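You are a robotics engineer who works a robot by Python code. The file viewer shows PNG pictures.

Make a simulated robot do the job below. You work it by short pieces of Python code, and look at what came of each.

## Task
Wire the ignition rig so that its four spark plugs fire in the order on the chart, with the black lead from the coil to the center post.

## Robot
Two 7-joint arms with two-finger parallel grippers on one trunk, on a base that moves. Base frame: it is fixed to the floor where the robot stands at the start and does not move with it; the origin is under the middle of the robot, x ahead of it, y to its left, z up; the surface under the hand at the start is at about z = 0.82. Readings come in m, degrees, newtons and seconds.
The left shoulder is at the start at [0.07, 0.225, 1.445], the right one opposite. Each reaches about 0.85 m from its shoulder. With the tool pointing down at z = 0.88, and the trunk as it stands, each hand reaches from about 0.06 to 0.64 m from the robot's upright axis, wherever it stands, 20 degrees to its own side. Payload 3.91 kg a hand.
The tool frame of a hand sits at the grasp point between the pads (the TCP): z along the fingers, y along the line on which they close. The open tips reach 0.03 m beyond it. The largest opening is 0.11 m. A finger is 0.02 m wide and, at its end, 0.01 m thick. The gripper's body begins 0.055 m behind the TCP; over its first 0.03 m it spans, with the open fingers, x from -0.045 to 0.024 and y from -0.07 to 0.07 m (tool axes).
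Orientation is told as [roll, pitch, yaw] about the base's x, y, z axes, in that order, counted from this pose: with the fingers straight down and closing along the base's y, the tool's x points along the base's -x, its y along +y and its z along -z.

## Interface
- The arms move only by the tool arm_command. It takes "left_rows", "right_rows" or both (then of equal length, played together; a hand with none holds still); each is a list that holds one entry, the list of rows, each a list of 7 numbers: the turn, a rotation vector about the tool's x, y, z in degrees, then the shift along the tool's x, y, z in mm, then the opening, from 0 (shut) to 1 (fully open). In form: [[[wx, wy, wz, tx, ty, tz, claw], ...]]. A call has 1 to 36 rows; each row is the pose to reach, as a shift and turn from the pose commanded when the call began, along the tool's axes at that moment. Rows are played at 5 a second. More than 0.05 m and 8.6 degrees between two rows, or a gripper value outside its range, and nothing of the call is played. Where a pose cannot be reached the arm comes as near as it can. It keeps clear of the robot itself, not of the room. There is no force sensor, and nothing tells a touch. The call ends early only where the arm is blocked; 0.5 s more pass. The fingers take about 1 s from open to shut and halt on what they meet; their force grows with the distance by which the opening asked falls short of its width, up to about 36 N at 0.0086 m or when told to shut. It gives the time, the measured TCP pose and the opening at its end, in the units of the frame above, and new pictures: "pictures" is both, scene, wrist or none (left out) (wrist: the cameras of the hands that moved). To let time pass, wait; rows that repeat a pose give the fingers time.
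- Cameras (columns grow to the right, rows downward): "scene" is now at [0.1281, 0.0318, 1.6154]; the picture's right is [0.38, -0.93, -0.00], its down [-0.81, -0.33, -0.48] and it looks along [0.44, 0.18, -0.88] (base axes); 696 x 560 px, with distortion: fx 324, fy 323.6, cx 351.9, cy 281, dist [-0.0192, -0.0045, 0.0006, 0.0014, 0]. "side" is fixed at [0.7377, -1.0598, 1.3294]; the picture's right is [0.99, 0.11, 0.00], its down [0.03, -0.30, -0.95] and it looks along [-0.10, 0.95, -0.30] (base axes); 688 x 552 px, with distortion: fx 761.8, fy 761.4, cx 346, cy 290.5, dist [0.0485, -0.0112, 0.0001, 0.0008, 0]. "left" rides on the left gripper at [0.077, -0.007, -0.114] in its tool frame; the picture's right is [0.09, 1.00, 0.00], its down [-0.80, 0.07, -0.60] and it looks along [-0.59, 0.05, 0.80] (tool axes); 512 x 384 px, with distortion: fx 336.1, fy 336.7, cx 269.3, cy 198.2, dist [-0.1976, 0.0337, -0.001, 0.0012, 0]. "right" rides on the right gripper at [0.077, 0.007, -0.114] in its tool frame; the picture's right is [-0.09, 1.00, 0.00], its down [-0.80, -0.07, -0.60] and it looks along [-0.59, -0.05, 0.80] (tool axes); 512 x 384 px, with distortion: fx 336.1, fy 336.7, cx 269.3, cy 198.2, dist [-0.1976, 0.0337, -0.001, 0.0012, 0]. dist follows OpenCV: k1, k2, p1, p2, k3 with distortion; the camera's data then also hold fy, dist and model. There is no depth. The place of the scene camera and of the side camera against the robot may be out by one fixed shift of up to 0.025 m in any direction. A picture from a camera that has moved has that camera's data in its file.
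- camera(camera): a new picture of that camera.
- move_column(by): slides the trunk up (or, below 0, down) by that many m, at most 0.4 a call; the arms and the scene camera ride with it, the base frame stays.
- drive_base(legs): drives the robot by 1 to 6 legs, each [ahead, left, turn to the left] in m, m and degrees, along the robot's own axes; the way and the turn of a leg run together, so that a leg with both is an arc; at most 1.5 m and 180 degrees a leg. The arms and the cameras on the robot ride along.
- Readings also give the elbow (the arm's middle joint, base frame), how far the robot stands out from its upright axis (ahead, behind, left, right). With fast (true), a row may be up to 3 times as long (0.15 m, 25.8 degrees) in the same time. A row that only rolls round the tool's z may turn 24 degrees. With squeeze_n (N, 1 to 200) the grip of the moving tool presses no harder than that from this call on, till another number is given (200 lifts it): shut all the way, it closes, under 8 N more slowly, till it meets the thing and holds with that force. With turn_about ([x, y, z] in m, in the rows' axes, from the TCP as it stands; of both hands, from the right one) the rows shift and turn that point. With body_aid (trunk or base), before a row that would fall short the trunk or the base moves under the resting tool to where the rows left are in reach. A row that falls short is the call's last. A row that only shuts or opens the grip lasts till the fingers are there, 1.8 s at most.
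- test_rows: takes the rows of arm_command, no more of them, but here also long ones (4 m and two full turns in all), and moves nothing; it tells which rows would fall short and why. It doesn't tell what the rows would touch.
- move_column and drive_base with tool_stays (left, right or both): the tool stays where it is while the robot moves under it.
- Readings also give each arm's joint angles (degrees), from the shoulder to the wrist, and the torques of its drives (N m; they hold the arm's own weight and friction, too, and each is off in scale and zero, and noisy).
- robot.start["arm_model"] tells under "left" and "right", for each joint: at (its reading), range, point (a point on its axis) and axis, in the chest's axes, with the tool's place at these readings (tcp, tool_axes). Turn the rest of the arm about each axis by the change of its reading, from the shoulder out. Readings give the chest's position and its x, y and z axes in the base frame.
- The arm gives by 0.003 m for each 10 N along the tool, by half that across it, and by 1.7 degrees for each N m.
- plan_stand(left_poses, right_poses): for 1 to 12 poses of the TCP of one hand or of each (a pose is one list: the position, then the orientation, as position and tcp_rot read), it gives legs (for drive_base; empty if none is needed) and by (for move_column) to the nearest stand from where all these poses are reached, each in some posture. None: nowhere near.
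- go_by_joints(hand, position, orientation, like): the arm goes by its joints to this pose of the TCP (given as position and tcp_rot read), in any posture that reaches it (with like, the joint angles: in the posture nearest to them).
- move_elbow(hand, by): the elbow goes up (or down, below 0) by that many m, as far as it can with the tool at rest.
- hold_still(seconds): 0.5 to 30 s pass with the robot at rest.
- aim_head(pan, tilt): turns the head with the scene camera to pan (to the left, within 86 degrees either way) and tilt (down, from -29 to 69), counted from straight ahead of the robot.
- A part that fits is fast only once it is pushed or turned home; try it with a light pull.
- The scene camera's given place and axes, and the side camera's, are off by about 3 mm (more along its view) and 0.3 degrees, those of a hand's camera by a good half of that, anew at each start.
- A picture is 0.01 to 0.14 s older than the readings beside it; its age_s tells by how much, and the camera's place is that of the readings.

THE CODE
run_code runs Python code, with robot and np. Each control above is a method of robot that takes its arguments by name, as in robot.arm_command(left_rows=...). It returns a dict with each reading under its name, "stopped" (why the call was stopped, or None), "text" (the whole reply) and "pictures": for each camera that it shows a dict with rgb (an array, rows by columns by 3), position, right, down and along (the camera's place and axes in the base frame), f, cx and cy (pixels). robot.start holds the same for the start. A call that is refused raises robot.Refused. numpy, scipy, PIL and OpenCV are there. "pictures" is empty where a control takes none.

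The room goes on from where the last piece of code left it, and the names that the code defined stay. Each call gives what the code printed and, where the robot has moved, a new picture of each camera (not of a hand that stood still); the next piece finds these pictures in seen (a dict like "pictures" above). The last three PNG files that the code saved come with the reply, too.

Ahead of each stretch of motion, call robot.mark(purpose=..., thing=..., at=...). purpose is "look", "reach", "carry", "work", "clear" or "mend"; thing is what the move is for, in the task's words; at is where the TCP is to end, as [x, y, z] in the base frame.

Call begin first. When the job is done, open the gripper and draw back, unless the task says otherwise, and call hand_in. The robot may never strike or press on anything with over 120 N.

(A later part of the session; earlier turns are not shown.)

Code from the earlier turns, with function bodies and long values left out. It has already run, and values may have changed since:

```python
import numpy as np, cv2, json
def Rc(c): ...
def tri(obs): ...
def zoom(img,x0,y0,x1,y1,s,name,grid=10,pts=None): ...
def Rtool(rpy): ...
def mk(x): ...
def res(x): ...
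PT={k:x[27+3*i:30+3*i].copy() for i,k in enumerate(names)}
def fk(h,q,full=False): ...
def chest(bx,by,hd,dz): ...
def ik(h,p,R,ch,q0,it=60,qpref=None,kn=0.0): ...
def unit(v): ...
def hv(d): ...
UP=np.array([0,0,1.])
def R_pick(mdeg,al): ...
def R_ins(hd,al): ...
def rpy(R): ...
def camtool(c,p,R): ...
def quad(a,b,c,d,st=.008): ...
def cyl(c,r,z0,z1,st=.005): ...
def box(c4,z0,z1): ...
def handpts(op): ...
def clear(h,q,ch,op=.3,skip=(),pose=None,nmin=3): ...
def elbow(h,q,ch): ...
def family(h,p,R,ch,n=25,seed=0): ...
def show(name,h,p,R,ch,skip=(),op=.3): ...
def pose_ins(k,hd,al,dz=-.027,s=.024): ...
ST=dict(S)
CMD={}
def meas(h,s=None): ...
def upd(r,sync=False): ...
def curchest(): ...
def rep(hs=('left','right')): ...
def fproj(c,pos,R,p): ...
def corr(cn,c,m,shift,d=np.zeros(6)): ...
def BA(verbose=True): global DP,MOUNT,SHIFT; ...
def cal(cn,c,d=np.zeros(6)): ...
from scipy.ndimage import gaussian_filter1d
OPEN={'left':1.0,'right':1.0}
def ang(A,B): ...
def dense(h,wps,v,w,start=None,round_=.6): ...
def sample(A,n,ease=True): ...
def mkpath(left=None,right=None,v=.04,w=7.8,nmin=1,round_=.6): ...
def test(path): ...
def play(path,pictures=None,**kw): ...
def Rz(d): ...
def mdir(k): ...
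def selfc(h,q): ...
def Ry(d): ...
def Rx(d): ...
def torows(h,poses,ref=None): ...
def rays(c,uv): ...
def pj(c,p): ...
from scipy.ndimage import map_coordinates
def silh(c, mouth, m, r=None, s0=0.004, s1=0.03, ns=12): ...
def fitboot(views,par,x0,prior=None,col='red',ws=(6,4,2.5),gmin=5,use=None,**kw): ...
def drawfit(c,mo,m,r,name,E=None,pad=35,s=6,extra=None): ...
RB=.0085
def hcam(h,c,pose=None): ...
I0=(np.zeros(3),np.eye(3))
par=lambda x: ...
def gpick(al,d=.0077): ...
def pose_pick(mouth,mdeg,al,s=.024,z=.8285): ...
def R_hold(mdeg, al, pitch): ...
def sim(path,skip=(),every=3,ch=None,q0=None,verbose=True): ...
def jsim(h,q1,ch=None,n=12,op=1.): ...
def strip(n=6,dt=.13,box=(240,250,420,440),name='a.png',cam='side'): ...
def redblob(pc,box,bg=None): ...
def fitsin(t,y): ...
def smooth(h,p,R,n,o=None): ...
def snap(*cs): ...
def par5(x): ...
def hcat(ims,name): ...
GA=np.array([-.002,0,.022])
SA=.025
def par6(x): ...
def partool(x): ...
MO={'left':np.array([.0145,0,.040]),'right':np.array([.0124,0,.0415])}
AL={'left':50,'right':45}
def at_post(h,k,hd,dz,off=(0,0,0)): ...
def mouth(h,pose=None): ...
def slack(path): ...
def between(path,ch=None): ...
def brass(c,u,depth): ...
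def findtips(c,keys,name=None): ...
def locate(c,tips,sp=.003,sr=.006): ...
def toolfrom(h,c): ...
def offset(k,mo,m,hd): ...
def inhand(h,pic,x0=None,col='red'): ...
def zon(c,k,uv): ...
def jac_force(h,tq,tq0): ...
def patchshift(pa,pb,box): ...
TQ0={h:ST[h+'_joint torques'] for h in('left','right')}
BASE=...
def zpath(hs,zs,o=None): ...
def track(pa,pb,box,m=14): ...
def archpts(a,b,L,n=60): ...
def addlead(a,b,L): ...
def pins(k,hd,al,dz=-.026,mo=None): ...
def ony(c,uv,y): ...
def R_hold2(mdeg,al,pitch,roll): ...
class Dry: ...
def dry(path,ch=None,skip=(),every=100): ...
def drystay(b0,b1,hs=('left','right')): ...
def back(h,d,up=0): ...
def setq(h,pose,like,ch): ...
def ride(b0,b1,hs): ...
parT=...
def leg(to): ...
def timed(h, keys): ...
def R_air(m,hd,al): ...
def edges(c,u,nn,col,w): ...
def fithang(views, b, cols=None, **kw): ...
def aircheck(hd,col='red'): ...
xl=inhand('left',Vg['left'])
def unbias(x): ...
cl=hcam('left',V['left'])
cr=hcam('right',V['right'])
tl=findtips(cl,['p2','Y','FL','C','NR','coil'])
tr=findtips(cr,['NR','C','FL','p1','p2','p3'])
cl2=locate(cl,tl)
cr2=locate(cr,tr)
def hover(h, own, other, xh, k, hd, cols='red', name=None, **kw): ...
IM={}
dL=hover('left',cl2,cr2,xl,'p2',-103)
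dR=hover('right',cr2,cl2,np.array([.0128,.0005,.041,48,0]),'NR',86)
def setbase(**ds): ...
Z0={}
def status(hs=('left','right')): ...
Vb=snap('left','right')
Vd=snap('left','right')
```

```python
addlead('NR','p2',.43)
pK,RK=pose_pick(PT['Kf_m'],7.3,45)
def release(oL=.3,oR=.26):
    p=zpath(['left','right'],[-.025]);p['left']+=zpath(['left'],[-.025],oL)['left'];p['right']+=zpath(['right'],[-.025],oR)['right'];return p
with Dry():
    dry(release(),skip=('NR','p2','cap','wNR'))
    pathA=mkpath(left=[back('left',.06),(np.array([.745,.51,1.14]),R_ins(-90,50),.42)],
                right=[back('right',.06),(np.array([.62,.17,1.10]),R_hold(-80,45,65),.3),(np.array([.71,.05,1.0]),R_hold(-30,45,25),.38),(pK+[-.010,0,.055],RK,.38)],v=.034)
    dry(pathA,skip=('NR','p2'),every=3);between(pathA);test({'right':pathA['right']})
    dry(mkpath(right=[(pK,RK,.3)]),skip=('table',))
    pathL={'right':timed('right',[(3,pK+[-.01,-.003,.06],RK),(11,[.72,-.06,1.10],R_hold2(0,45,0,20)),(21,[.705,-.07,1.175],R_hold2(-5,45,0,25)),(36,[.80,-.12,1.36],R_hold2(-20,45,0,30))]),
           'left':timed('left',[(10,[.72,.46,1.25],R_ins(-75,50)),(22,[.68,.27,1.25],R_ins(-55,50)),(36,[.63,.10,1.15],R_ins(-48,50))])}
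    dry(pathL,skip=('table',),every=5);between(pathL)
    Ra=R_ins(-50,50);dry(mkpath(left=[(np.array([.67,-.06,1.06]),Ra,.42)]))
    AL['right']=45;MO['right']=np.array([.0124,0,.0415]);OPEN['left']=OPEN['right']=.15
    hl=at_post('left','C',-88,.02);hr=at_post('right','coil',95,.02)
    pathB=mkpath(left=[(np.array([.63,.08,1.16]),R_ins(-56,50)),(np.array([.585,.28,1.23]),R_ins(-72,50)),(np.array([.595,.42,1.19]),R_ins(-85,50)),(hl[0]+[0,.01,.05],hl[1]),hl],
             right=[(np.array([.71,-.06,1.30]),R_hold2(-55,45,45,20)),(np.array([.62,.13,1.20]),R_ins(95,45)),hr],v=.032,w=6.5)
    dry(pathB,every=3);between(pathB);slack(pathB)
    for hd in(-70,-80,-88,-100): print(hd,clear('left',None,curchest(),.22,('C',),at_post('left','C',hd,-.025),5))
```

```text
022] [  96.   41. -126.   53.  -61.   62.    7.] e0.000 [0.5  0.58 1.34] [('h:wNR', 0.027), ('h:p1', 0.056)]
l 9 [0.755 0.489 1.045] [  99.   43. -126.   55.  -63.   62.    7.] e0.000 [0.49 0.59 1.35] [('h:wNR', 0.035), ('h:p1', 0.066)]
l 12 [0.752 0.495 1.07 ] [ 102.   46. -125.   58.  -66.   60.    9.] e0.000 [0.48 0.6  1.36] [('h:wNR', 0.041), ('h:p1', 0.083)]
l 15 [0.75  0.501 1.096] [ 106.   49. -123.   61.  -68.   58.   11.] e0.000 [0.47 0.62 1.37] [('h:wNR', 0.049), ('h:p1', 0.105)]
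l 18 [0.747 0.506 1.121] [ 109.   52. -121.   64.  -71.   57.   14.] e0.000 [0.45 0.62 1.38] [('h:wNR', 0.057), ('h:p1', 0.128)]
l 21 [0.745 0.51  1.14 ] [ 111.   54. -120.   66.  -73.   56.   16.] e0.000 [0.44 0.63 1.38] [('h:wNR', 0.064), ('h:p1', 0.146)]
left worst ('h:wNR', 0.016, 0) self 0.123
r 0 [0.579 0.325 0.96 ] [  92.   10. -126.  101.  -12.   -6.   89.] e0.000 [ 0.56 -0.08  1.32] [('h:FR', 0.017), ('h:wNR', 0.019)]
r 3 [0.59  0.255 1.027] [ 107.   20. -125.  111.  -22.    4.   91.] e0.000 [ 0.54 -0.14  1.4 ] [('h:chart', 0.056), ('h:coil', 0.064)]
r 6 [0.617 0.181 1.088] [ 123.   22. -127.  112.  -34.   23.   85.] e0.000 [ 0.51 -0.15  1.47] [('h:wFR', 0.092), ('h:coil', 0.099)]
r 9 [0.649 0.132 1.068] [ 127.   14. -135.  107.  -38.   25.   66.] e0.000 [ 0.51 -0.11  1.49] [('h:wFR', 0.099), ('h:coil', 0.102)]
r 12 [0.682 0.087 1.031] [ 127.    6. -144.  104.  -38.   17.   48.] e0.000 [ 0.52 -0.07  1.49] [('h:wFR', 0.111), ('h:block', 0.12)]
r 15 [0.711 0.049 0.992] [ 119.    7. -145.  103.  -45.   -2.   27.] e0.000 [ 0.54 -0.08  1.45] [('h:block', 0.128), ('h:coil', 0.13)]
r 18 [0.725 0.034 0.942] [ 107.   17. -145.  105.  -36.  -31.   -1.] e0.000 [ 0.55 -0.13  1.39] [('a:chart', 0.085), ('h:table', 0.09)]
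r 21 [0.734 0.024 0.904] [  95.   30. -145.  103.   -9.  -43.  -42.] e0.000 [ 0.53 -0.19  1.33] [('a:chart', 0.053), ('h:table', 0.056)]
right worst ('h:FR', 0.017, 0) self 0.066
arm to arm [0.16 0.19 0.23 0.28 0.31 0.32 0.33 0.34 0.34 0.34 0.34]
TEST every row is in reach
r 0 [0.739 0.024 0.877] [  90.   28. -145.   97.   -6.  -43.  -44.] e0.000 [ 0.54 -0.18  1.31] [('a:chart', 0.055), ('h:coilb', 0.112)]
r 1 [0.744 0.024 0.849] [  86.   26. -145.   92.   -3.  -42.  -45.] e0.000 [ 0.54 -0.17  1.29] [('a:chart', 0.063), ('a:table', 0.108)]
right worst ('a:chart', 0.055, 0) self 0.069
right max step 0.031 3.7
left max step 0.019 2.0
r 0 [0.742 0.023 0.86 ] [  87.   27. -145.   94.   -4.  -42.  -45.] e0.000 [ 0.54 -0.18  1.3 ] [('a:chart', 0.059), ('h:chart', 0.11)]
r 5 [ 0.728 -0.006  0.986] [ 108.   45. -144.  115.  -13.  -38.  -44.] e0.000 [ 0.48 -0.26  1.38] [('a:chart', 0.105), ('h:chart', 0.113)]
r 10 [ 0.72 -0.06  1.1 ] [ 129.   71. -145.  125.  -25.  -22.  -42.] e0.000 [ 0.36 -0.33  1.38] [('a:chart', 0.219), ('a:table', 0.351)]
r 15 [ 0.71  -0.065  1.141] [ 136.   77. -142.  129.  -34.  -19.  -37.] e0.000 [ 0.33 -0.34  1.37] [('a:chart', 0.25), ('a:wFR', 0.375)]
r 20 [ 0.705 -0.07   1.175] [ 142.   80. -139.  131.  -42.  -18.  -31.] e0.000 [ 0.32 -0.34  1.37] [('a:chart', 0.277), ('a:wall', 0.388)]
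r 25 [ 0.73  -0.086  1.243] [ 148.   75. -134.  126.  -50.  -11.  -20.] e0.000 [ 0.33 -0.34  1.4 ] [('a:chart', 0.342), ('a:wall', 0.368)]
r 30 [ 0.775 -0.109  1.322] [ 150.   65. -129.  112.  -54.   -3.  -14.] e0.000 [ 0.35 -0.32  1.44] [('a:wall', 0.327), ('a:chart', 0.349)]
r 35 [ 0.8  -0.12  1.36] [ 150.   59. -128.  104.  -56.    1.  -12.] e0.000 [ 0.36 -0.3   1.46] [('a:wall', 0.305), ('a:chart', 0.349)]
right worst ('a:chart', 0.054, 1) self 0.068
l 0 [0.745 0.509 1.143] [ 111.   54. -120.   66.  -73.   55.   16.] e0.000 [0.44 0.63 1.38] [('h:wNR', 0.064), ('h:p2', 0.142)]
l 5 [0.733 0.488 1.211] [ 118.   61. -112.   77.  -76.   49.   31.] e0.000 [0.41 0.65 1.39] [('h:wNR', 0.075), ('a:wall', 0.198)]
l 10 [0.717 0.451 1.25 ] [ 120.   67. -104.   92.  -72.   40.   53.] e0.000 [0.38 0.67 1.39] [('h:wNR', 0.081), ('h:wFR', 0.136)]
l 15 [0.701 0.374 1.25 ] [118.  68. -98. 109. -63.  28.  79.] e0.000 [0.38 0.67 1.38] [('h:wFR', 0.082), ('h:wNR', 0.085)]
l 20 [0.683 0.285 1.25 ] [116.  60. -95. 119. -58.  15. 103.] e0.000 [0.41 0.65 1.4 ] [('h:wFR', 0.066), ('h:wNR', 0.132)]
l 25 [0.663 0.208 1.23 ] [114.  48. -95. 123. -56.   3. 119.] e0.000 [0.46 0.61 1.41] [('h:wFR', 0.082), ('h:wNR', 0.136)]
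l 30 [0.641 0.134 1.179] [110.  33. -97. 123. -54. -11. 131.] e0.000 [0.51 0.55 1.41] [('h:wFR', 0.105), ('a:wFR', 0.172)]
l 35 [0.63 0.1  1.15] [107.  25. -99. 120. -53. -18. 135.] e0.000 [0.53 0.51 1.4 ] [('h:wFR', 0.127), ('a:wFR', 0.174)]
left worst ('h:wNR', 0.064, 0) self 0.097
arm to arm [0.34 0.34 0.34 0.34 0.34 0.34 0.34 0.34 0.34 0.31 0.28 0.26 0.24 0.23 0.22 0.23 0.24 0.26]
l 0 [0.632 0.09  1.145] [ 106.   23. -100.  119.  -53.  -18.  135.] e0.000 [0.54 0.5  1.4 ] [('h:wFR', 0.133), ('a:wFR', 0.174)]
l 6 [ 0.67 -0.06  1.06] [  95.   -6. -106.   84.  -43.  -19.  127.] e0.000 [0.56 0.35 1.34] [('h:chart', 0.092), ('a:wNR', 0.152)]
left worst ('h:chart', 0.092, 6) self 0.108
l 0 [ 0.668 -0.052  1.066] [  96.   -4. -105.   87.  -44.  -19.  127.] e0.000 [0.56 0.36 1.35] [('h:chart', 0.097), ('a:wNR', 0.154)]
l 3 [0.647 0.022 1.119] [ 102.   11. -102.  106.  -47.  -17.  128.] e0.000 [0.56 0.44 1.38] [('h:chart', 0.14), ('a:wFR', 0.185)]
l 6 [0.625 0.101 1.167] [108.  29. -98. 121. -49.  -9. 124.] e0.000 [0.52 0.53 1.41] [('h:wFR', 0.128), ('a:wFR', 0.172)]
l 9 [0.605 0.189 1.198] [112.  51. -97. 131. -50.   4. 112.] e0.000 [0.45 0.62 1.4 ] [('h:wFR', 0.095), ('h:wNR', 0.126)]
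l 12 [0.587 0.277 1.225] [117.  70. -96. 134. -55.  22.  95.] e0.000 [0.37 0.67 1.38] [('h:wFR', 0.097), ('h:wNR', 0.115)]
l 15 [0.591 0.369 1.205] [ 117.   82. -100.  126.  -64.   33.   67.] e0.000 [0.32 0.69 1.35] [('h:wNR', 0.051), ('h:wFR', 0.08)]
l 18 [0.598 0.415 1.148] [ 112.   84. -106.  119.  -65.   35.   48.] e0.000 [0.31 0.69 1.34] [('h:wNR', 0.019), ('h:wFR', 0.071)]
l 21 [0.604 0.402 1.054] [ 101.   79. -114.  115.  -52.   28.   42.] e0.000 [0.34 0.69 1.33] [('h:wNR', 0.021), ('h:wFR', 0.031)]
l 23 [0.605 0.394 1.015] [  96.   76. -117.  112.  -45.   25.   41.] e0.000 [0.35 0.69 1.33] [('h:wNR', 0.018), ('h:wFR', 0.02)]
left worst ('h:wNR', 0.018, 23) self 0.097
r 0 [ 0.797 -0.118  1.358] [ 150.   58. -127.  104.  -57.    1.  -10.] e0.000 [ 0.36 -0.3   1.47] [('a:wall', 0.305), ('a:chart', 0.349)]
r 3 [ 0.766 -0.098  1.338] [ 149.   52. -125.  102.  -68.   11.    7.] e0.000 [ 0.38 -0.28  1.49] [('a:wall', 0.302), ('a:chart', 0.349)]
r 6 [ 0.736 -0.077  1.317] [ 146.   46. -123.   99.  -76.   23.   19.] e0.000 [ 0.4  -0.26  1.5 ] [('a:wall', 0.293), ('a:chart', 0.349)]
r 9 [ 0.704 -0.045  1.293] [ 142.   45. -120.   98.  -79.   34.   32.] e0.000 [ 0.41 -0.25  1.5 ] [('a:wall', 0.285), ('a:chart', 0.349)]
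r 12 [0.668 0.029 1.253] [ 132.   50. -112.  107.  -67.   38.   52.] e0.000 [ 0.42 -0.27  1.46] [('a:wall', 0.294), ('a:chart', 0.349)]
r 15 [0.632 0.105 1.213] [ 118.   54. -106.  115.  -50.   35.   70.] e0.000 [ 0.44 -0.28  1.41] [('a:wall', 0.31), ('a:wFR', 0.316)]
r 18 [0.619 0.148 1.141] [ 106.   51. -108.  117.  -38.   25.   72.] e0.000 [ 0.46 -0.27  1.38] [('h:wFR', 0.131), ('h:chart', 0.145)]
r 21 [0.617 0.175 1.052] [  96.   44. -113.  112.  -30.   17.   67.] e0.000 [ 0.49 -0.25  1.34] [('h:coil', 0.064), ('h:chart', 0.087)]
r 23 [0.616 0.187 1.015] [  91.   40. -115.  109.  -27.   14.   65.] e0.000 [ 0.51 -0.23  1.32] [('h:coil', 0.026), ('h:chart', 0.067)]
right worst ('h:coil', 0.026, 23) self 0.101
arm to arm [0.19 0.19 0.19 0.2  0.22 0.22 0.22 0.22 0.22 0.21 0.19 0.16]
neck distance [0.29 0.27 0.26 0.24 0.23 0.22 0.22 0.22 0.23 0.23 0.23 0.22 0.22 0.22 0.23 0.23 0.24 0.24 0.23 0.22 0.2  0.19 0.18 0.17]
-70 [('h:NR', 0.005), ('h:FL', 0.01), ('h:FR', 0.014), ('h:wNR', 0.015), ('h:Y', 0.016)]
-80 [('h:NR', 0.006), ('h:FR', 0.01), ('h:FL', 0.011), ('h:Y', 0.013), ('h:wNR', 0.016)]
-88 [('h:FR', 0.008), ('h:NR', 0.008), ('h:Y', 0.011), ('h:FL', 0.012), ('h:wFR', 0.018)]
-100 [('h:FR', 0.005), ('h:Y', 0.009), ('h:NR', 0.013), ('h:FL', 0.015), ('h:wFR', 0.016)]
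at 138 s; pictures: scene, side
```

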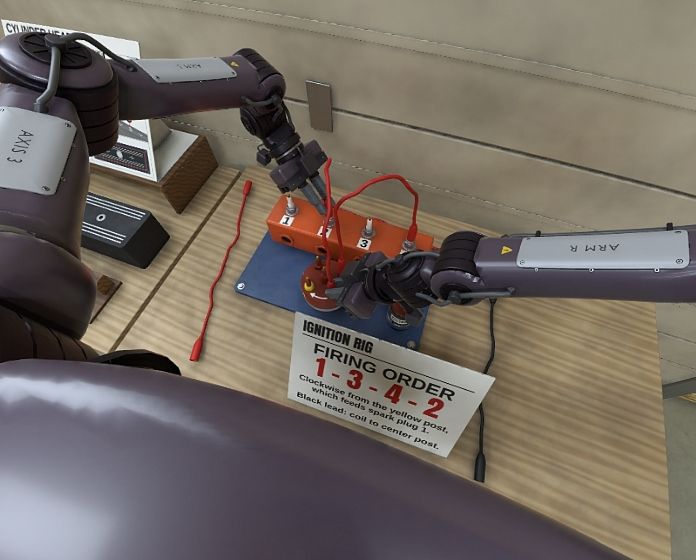

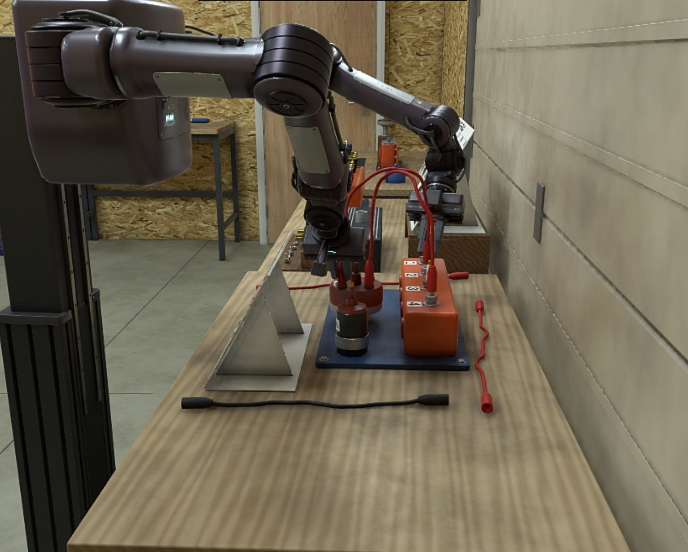

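```python
robot.mark(purpose='clear',thing='red lead on spark plug 2',at=list(back('right',.06)[0]))
play(release());print(ST['left_opening'],ST['right_opening'])
if ST['left_opening']>.022 and ST['right_opening']>.022:
    pathA=mkpath(left=[back('left',.06),(np.array([.745,.51,1.14]),R_ins(-90,50),.42)],
                right=[back('right',.06),(np.array([.625,.17,1.09]),R_hold(-80,45,65),.3),(np.array([.715,.05,1.0]),R_hold(-30,45,25),.38),(pK+[-.010,0,.05],RK,.38)],v=.034)
    if 'every row' in test(pathA):
        robot.mark(purpose='reach',thing='black lead (first boot)',at=list(pK))
        play(pathA);rep()
        V=snap('right');c=hcam('right',V['right'])
        xx,D=fitboot([c],parT,[*PT['Kf_m'][:2],7.3,.8285],np.array([.01,.01,10,.01]),ws=(12,8,4,2.5),col='dark');drawfit(c,*parT(xx),'a.png',pad=50,s=5)
```

```text
0.0325 0.0285
TEST every row is in reach
t 144.3 base [0.1921, 0.1765, 0.0] chest [0.1978, 0.1718, 1.3249]
left [0.7443, 0.511, 1.1375] [-0.1, -40.2, -90.0] open 0.0486 q [111.2, 54.8, -119.8, 66.5, -72.9, 55.2, 15.7] elbow [0.4388, 0.6301, 1.3871] cmd-meas mm [ 0.7 -1.   2.5]
right [0.7349, 0.0221, 0.8995] [-0.4, 45.0, -173.1] open 0.0415 q [93.1, 31.8, -143.3, 102.5, -8.1, -43.6, -44.9] elbow [0.5244, -0.1997, 1.3249] cmd-meas mm [-0.9  1.4 -0.4]
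fit [0.7827 0.031  7.6558 0.8279] n [31] med res px 0.09
at 144 s; pictures: scene, right, left, side, a.png
```

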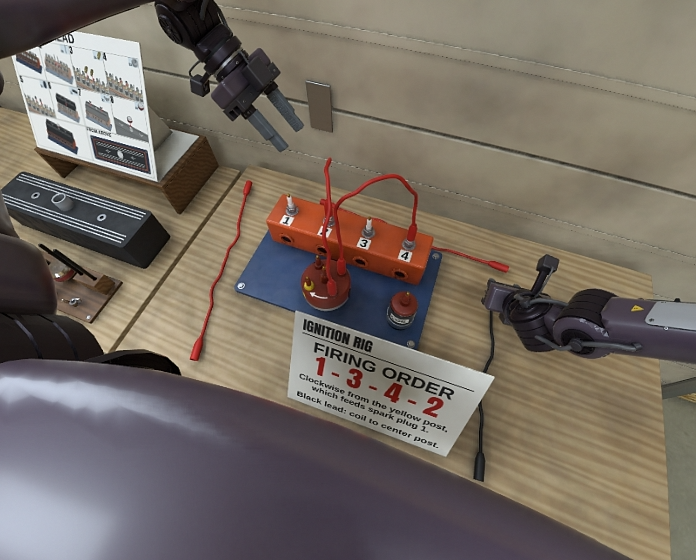

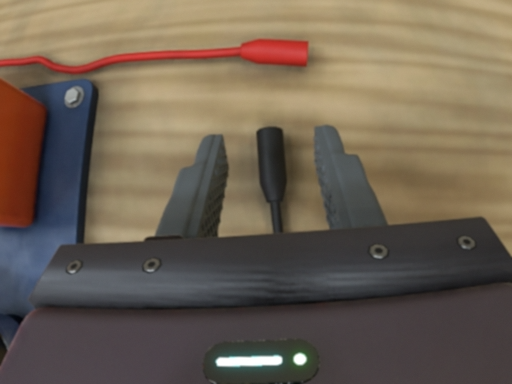

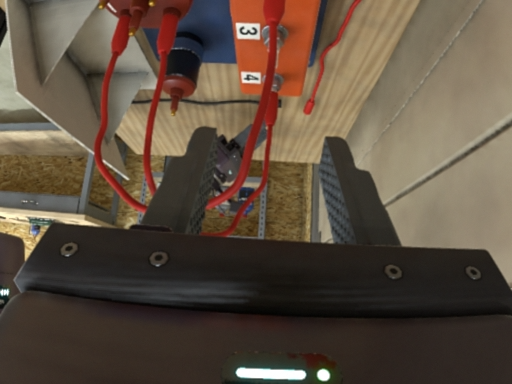

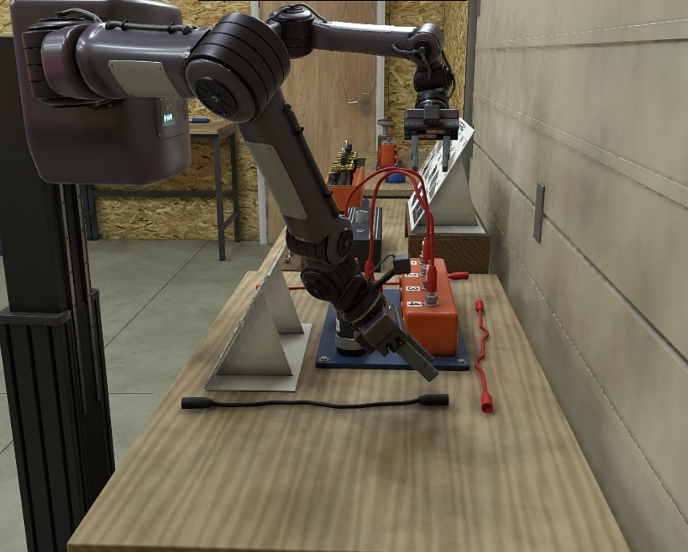

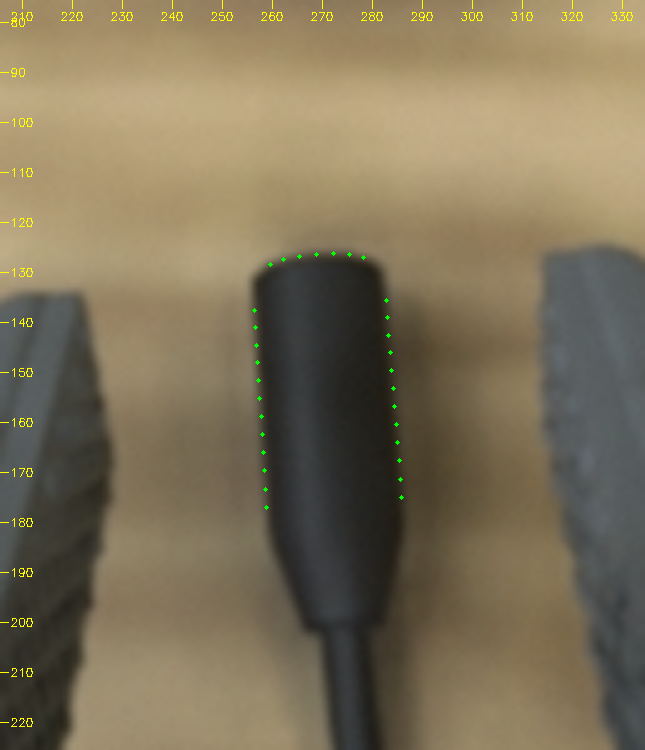

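```python
pK,RK=pose_pick((.7825,.0314),7.6,45,z=.8288)
path=mkpath(right=[(pK,RK,.32)],v=.016);path['right']+=[(pK,RK,0.)]
if 'every row' in test(path): play(path);rep(['right'])
V=snap('right');AL['right']=45;MO['right']=np.array([.0124,0,.0415])
xr=inhand('right',V['right'],col='dark');Pgrip=V
drawfit(hcam('right',V['right'],I0),*partool(xr),'a.png',pad=40,s=5)
pathL={'right':timed('right',[(3,pK+[-.008,-.003,.06],RK),(10,[.72,-.06,1.09],R_hold2(0,45,0,20)),(22,[.70,-.07,1.175],R_hold2(-5,45,0,25)),(36,[.80,-.12,1.37],R_hold2(-20,45,0,30))]),
       'left':timed('left',[(10,[.72,.46,1.25],R_ins(-75,50)),(22,[.68,.27,1.25],R_ins(-55,50)),(36,[.62,.09,1.15],R_ins(-48,50))])}
sim(pathL,('table',),verbose=False);between(pathL);test(pathL)
```

```text
TEST every row is in reach
t 146.8 base [0.1921, 0.1765, 0.0] chest [0.1963, 0.1725, 1.3267]
right [0.7471, 0.0259, 0.8499] [-0.1, 45.1, -172.7] open 0.0157 q [76.7, 34.6, -131.0, 91.9, -2.4, -42.1, -60.4] elbow [0.5102, -0.2104, 1.2556] cmd-meas mm [-2.4  0.5 -0.5]
fit [ 0.0116  0.0001  0.0412 44.9773 -0.0088] n [23] med res px 0.05
right max step 0.035 4.3
left max step 0.021 2.0
right worst ('a:chart', 0.056, 1) self 0.073
left worst ('h:wNR', 0.064, 0) self 0.098
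arm to arm [0.34 0.34 0.34 0.34 0.34 0.34 0.34 0.34 0.34 0.32 0.28 0.25 0.23 0.22 0.21 0.22 0.24 0.26]
TEST every row is in reach
at 147 s; pictures: scene, right, left, side, a.png
```

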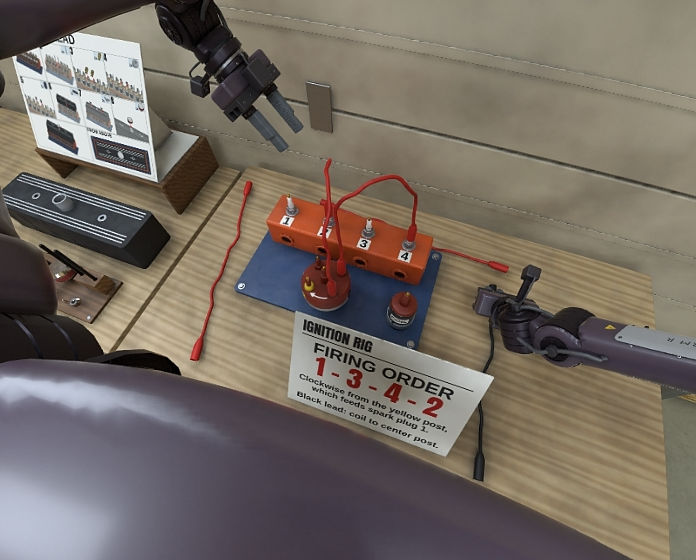

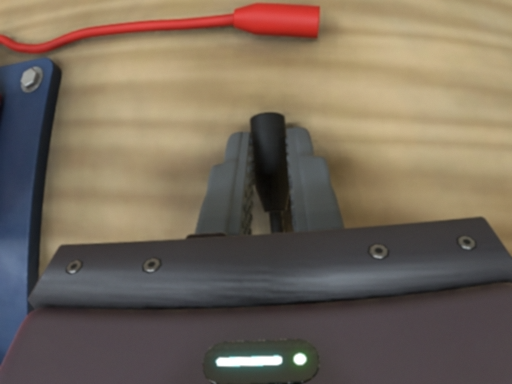

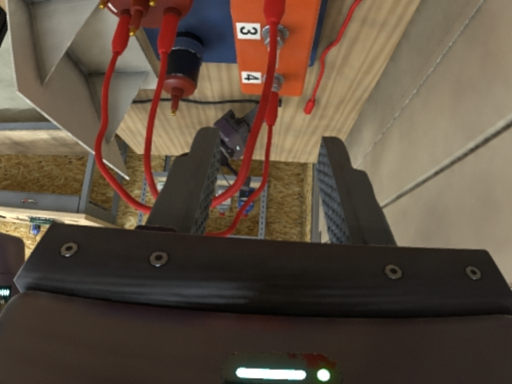

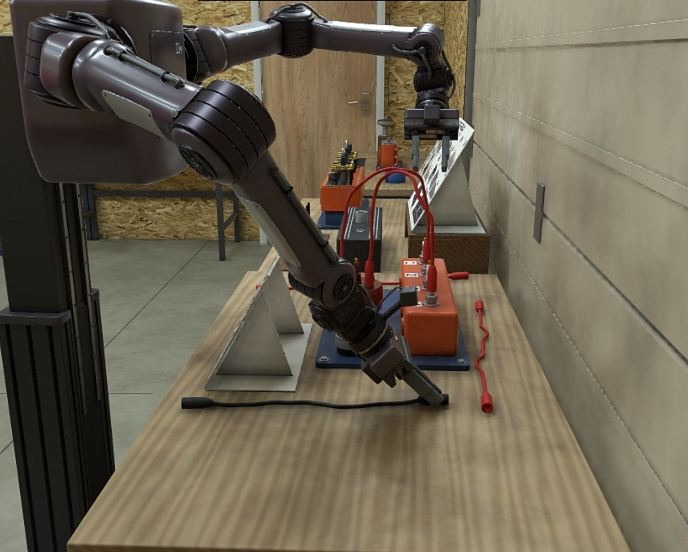

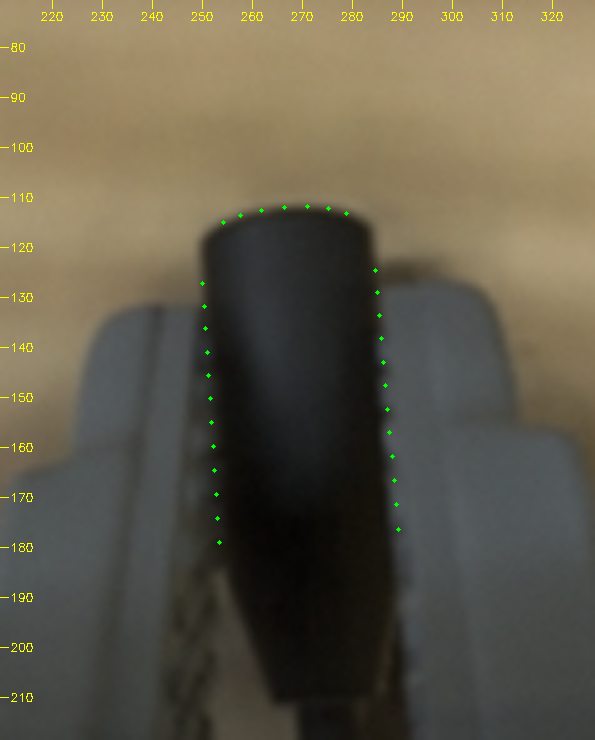

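```python
MO['right']=np.array([.0114,0,.0412])
robot.mark(purpose='carry',thing='black lead (lift so the other boot hangs free)',at=[.80,-.12,1.37])
play(pathL);rep();strip(8,.1,(300,210,480,370))
```

```text
t 155.2 base [0.1921, 0.1764, 0.0] chest [0.196, 0.1703, 1.3228]
left [0.619, 0.092, 1.1493] [-0.2, -40.1, -47.9] open 0.0457 q [108.5, 23.8, -99.5, 122.3, -53.5, -18.0, 139.1] elbow [0.5274, 0.499, 1.4107] cmd-meas mm [ 1.  -2.   0.7]
right [0.7994, -0.1225, 1.3706] [-39.5, 37.7, 133.1] open 0.0157 q [127.5, 63.1, -95.4, 101.3, -69.8, -6.2, -17.9] elbow [0.3849, -0.3122, 1.4137] cmd-meas mm [ 0.6  2.5 -0.6]
at 156 s; pictures: scene, right, left, side, a.png
```

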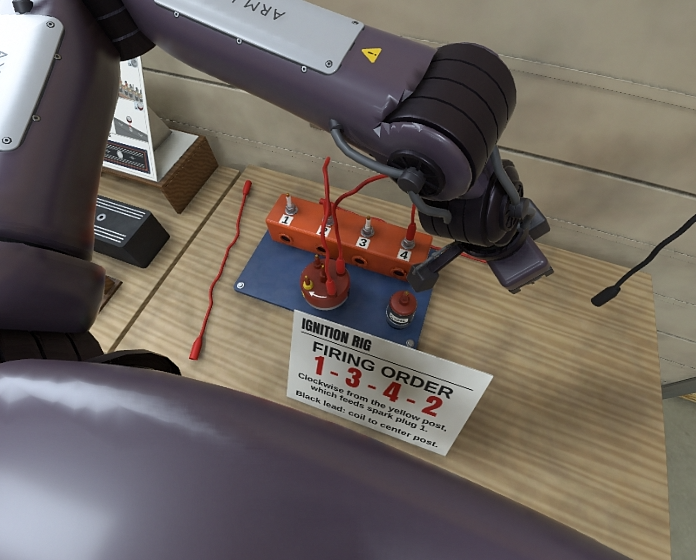

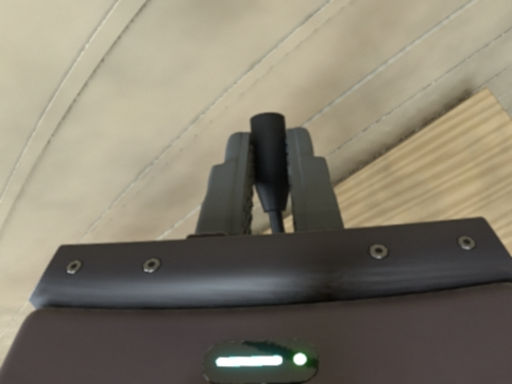

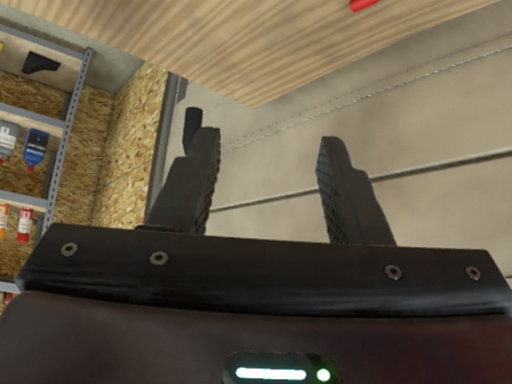

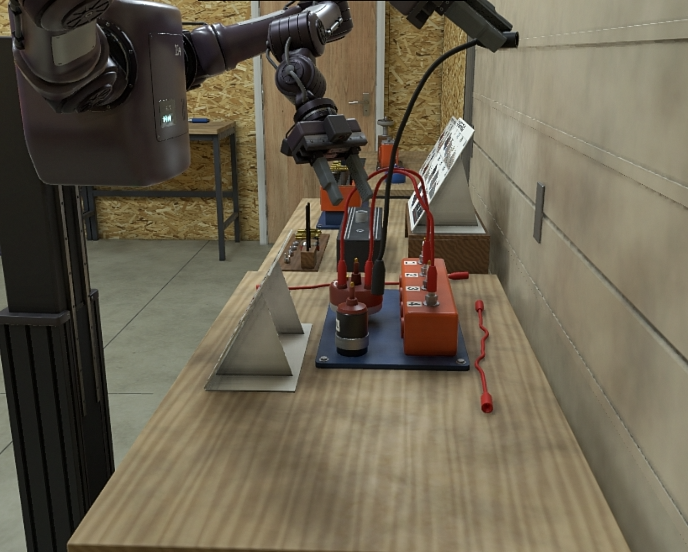

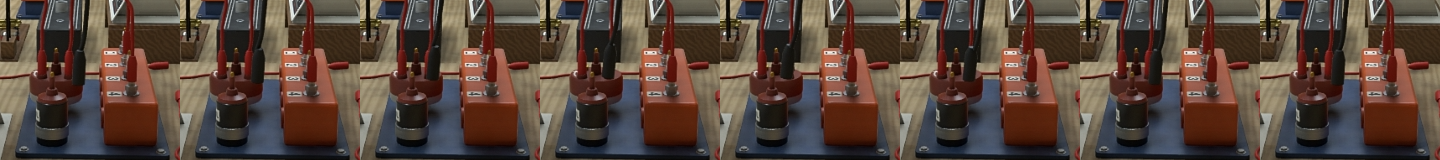

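```python
upd(robot.hold_still(seconds=4))
strip(8,.1,(345,235,405,315),name='b.png')
V=snap('scene','side','left')
cs=cal('side',V['side']);cc=cal('scene',V['scene']);cl=hcam('left',V['left'])
b,e=tri([(cs,(373,292)),(cc,(594,303))]);print(b,e)
hcat([zoom(V['side']['rgb'],345,240,405,310,8,None),zoom(V['scene']['rgb'],570,260,640,325,8,None),zoom(V['left']['rgb'],160,90,230,170,7,None)],'a.png')
```

```text
[ 0.6727 -0.0795  1.0324] [array([ 0.5, -0.3]), array([-0.1,  0.5])]
at 164 s; pictures: scene, side, b.png, a.png
```

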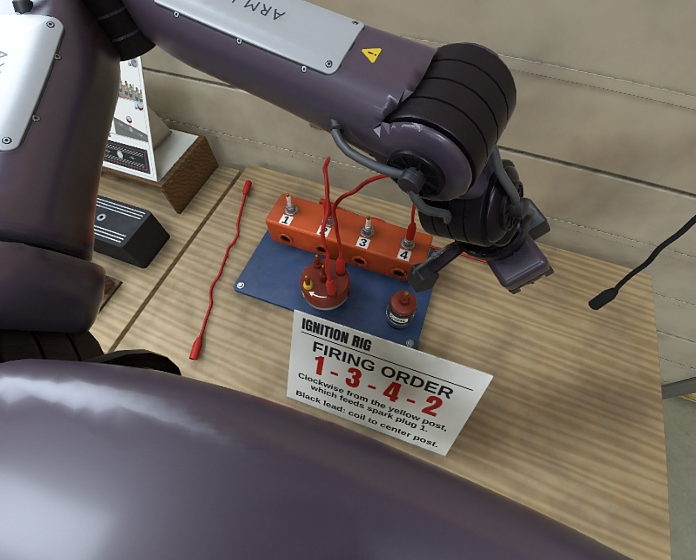

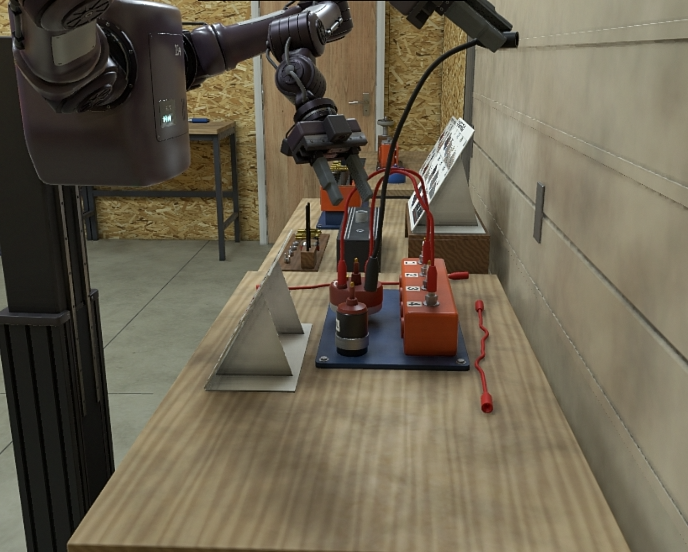

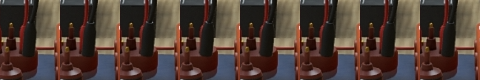

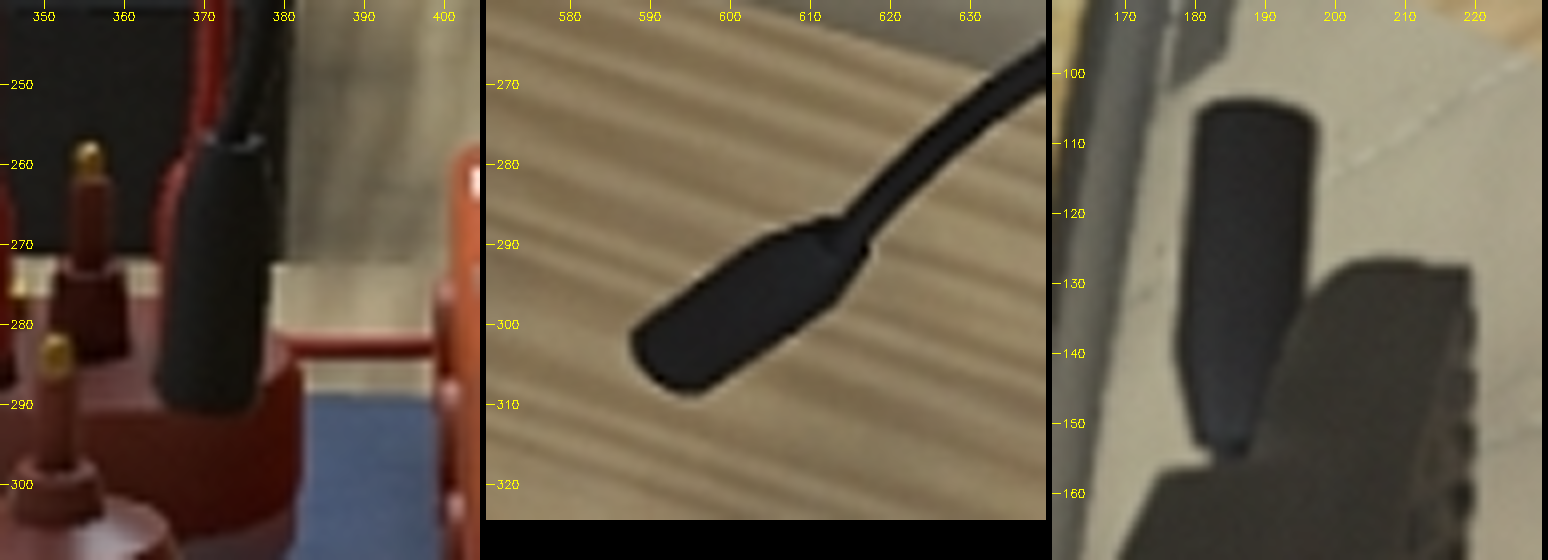

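```python
def edges(c,u,nn,col,w):
    im=c['rgb'].astype(float);col=c.get('col',col)
    t=np.arange(-w,w+.01,.1);E=[];G=[]
    if col=='any': Fs=[im[...,i] for i in range(3)]
    else: Fs=[{'red':lambda:im[...,0]-im[...,1],'green':lambda:-im[...,1],'dark':lambda:-im.mean(2),'notred':lambda:-im[...,0]}[col]()]
    for a,n in zip(u,nn):
        p=a+t[:,None]*n;gs=[-gaussian_filter1d(map_coordinates(F,[p[:,1],p[:,0]],order=1,mode='nearest'),6,order=1,mode='nearest')*10 for F in Fs]
        g=np.linalg.norm(gs,axis=0) if col=='any' else gs[0]
        i=g.argmax();E.append(p[i]);G.append(g[i])
    return np.array(E),np.array(G)
b,e=tri([(cs,(370,289.5)),(cc,(593,303.7)),(cl,(189,106.5))]);n_,e2=tri([(cs,(373.7,257.3)),(cc,(613.5,290)),(cl,(185,153.5))]);print(b,e,n_,e2,unit(b-n_),np.linalg.norm(b-n_))
xx=fithang([cs,cc,cl],b,['notred','dark','dark'])
hcat([drawfit(c,*par5(xx),None,pad=30,s=6) for c in(cs,cc,cl)],'a.png')
```

```text
[ 0.6689 -0.0759  1.0345] [array([ 1. , -0.2]), array([-0.7,  0.4]), array([-1.1,  0.4])] [ 0.6728 -0.0776  1.08  ] [array([ 0.3, -0.1]), array([-0.1, -0.4]), array([-1. , -0.6])] [-0.0843  0.0369 -0.9958] 0.04573856966295639
hang [ 0.6686 -0.076   1.0346 -0.1028  0.0506 -0.439   0.0752  0.1319  0.083   1.1328 -0.0683] [31, 31, 30]
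at 164 s; pictures: a.png
```

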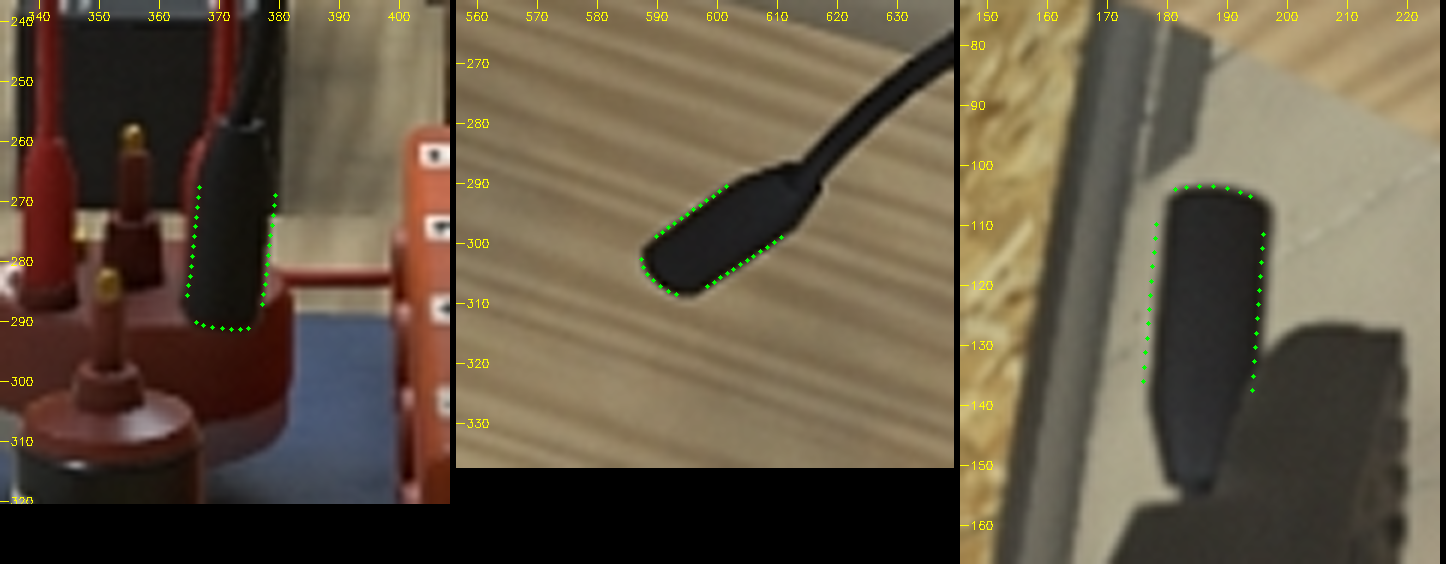

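```python
hdA=-50;mo,m,_=par5(xx);mo=mo+hv(hdA+90)*.001;mH=m;Rl=R_air(m,hdA,50);pg=mo-m*SA-Rl@GA-hv(hdA)*.0015
path=mkpath(left=[(pg-hv(hdA)*.06+UP*.015,Rl,.42),(pg,Rl,.42)],v=.025)
sim(path,verbose=False)
def aircheck(hd,m,col='red'):
    V=snap('side','left');cl=hcam('left',V['left']);p,R=CMD['left'];want=p+R@GA+m*SA
    xx,D=fitboot([cl],par5,[*want,-m[0]/m[2],-m[1]/m[2]],np.array([.01,.01,.01,.02,.02]),ws=(12,8,4,2.5,2),col=col);d=xx[:3]-want
    print('boot minus wanted, mm: depth %.1f lat %.1f z %.1f'%(d@hv(hd)*1e3,d@hv(hd+90)*1e3,d[2]*1e3))
    cs=cal('side',V['side']);g=ST['left_opening']/2+.001
    tips=np.array([[sx*.01,sy*yy,.03] for sx in(-1,1) for sy in(-1,1) for yy in(g,g+.0085)])@R.T+p
    hcat([drawfit(cs,*par5(xx),None,pad=32,s=9,extra=pj(cs,tips)),drawfit(cl,*par5(xx),None,pad=40,s=4)],'a.png');return d
if 'every row' in test(path):
    robot.mark(purpose='reach',thing='black lead (hanging boot)',at=list(pg))
    play(path);rep(['left']);d=aircheck(hdA,mH,'dark')
```

```text
left worst ('h:chart', 0.119, 6) self 0.107
TEST every row is in reach
t 168.2 base [0.1921, 0.1764, 0.0] chest [0.197, 0.1688, 1.3234]
left [0.6616, -0.0639, 1.0779] [-3.5, -34.1, -48.3] open 0.0457 q [99.3, -7.7, -104.1, 83.1, -48.3, -10.0, 131.7] elbow [0.5542, 0.3388, 1.3678] cmd-meas mm [ 1.  -0.4 -1.3]
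fit [ 0.6713 -0.0722  1.0353 -0.0926  0.0558] n [31] med res px 0.09
boot minus wanted, mm: depth 0.2 lat 3.5 z 0.7
at 168 s; pictures: scene, left, side, a.png
```

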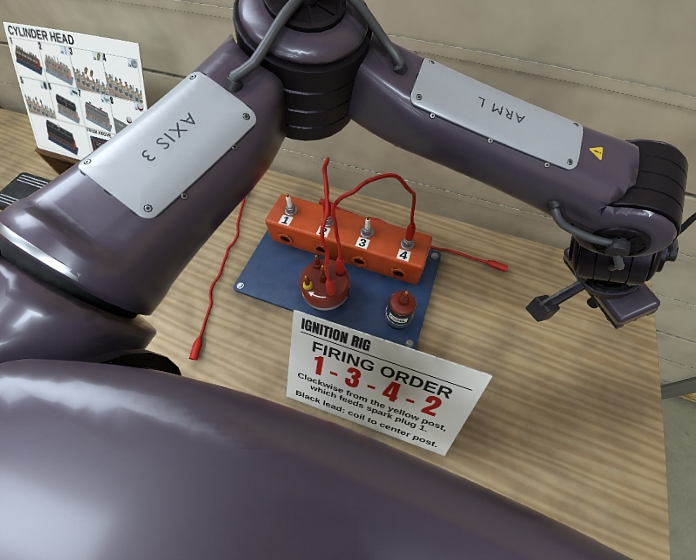

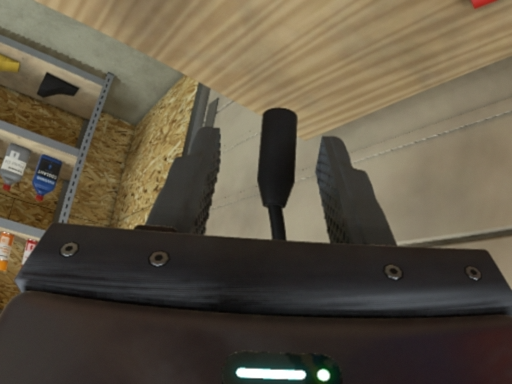

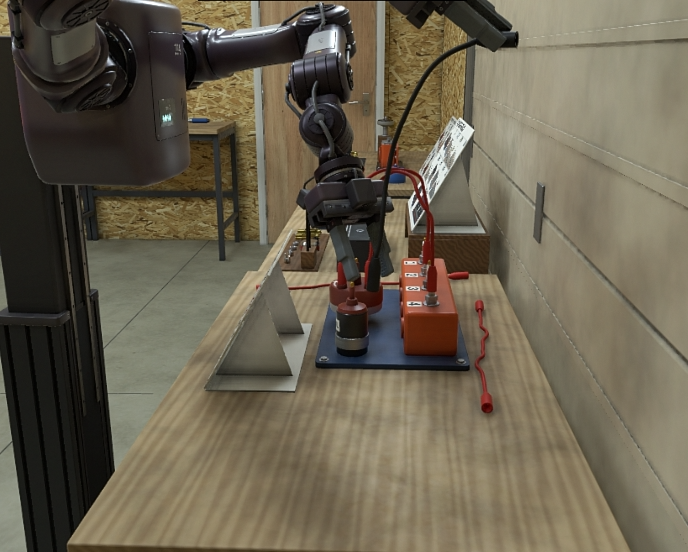

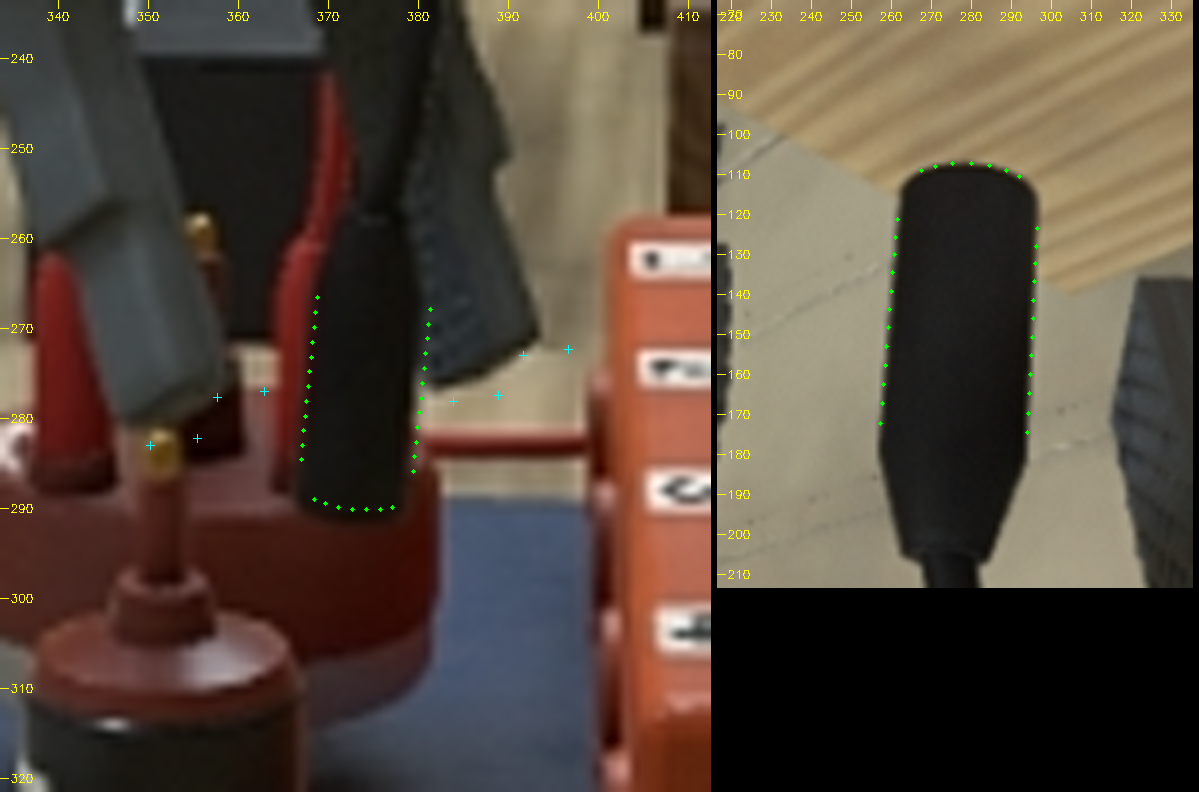

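```python
pg2=pg+hv(hdA+90)*.0037+hv(hdA)*.001
play({'left':[(pg2,Rl,.3),(pg2,Rl,0.)]});rep(['left'])
Vg=snap('left','right','side');MO['left']=np.array([.0137,0,.0405]);xl=inhand('left',Vg['left'],col='dark');xr2=inhand('right',Vg['right'],col='dark')
drawfit(hcam('left',Vg['left'],I0),*partool(xl),'a.png',pad=40,s=5)
MO['left']=np.array([xl[0],0,xl[2]])
hl=at_post('left','C',-86,.02);hr=at_post('right','coil',95,.02)
pathB=mkpath(left=[(np.array([.63,.08,1.17]),R_ins(-56,50)),(np.array([.585,.28,1.235]),R_ins(-72,50)),(np.array([.59,.43,1.19]),R_ins(-84,50)),(hl[0]+[-.004,.018,.055],hl[1]),hl],
         right=[(np.array([.71,-.06,1.31]),R_hold2(-55,45,45,20)),(np.array([.62,.14,1.21]),R_ins(95,45)),(hr[0]+[0,0,.05],hr[1]),hr],v=.032,w=6.5)
sim(pathB,every=3);between(pathB);slack(pathB);test(pathB)
```

```text
t 170.7 base [0.1921, 0.1765, 0.0] chest [0.1973, 0.169, 1.3234]
left [0.6641, -0.0609, 1.0775] [-3.1, -33.9, -48.1] open 0.0165 q [99.2, -7.8, -104.2, 82.6, -48.6, -10.0, 131.6] elbow [0.5513, 0.3348, 1.3666] cmd-meas mm [ 2.  -1.8 -0.9]
fit [ 0.0137 -0.0003  0.0408 50.0046  0.005 ] n [23] med res px 0.08
fit [ 0.0115  0.0002  0.0415 44.9223  0.0057] n [23] med res px 0.07
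l 0 [ 0.664 -0.054  1.082] [ 100.   -6. -104.   84.  -48.  -10.  131.] e0.000 [0.55 0.34 1.37] [('h:chart', 0.125), ('a:wNR', 0.178)]
l 3 [0.645 0.019 1.13 ] [ 105.   11. -102.  105.  -48.  -11.  130.] e0.000 [0.55 0.43 1.4 ] [('a:wFR', 0.194), ('a:wNR', 0.208)]
l 6 [0.626 0.097 1.175] [110.  30. -99. 120. -49.  -7. 125.] e0.000 [0.51 0.52 1.42] [('h:wFR', 0.134), ('a:wFR', 0.179)]
l 9 [0.607 0.183 1.204] [114.  50. -98. 130. -49.   5. 113.] e0.000 [0.45 0.61 1.41] [('h:wFR', 0.101), ('h:wNR', 0.132)]
l 12 [0.588 0.27  1.23 ] [119.  70. -98. 133. -55.  22.  97.] e0.000 [0.37 0.67 1.38] [('h:wFR', 0.106), ('h:wNR', 0.121)]
l 15 [0.588 0.358 1.212] [ 120.   82. -101.  128.  -63.   33.   71.] e0.000 [0.31 0.69 1.35] [('h:wNR', 0.065), ('h:wFR', 0.087)]
l 18 [0.592 0.425 1.172] [ 117.   87. -106.  118.  -70.   37.   48.] e0.000 [0.29 0.69 1.34] [('h:wNR', 0.042), ('h:wFR', 0.095)]
l 21 [0.599 0.413 1.082] [ 107.   83. -114.  116.  -56.   30.   43.] e0.000 [0.31 0.69 1.33] [('h:wNR', 0.028), ('h:wFR', 0.051)]
l 24 [0.604 0.394 1.016] [  99.   77. -119.  113.  -44.   25.   42.] e0.000 [0.34 0.68 1.33] [('h:wNR', 0.021), ('h:wFR', 0.023)]
left worst ('h:wNR', 0.021, 24) self 0.097
r 0 [ 0.797 -0.118  1.368] [127.  61. -96. 100. -71.  -6. -16.] e0.000 [ 0.39 -0.31  1.42] [('a:wall', 0.305), ('a:chart', 0.351)]
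r 3 [ 0.767 -0.098  1.348] [131.  54. -99.  97. -82.   3.   1.] e0.000 [ 0.41 -0.29  1.45] [('a:wall', 0.302), ('a:chart', 0.351)]
r 6 [ 0.737 -0.078  1.328] [ 141.   46. -114.   95.  -82.   20.   17.] e0.000 [ 0.41 -0.26  1.49] [('a:wall', 0.293), ('a:chart', 0.351)]
r 9 [ 0.706 -0.049  1.305] [ 141.   43. -118.   95.  -82.   33.   30.] e0.000 [ 0.42 -0.25  1.5 ] [('a:wall', 0.285), ('a:chart', 0.351)]
r 12 [0.672 0.025 1.268] [ 132.   47. -109.  104.  -72.   38.   50.] e0.000 [ 0.43 -0.27  1.46] [('a:wall', 0.293), ('a:chart', 0.351)]
r 15 [0.638 0.101 1.23 ] [ 119.   51. -102.  113.  -55.   36.   69.] e0.000 [ 0.44 -0.28  1.41] [('a:wall', 0.306), ('a:wFR', 0.326)]
r 18 [0.619 0.153 1.168] [ 106.   50. -103.  116.  -42.   27.   75.] e0.000 [ 0.46 -0.27  1.38] [('h:wFR', 0.131), ('a:wFR', 0.259)]
r 21 [0.617 0.18  1.082] [  96.   44. -108.  113.  -34.   18.   70.] e0.000 [ 0.49 -0.25  1.34] [('h:coil', 0.093), ('h:chart', 0.109)]
r 24 [0.616 0.186 1.014] [  89.   40. -112.  108.  -29.   14.   64.] e0.000 [ 0.5  -0.24  1.31] [('h:coil', 0.025), ('h:chart', 0.067)]
right worst ('h:coil', 0.025, 24) self 0.099
arm to arm [0.17 0.18 0.19 0.2  0.22 0.23 0.22 0.21 0.21 0.22 0.19 0.17 0.15]
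neck distance [0.29 0.27 0.25 0.24 0.23 0.22 0.22 0.22 0.23 0.23 0.23 0.22 0.22 0.22 0.22 0.22 0.23 0.24 0.24 0.22 0.21 0.2  0.18 0.17 0.17]
TEST every row is in reach
at 171 s; pictures: scene, left, side, a.png
```

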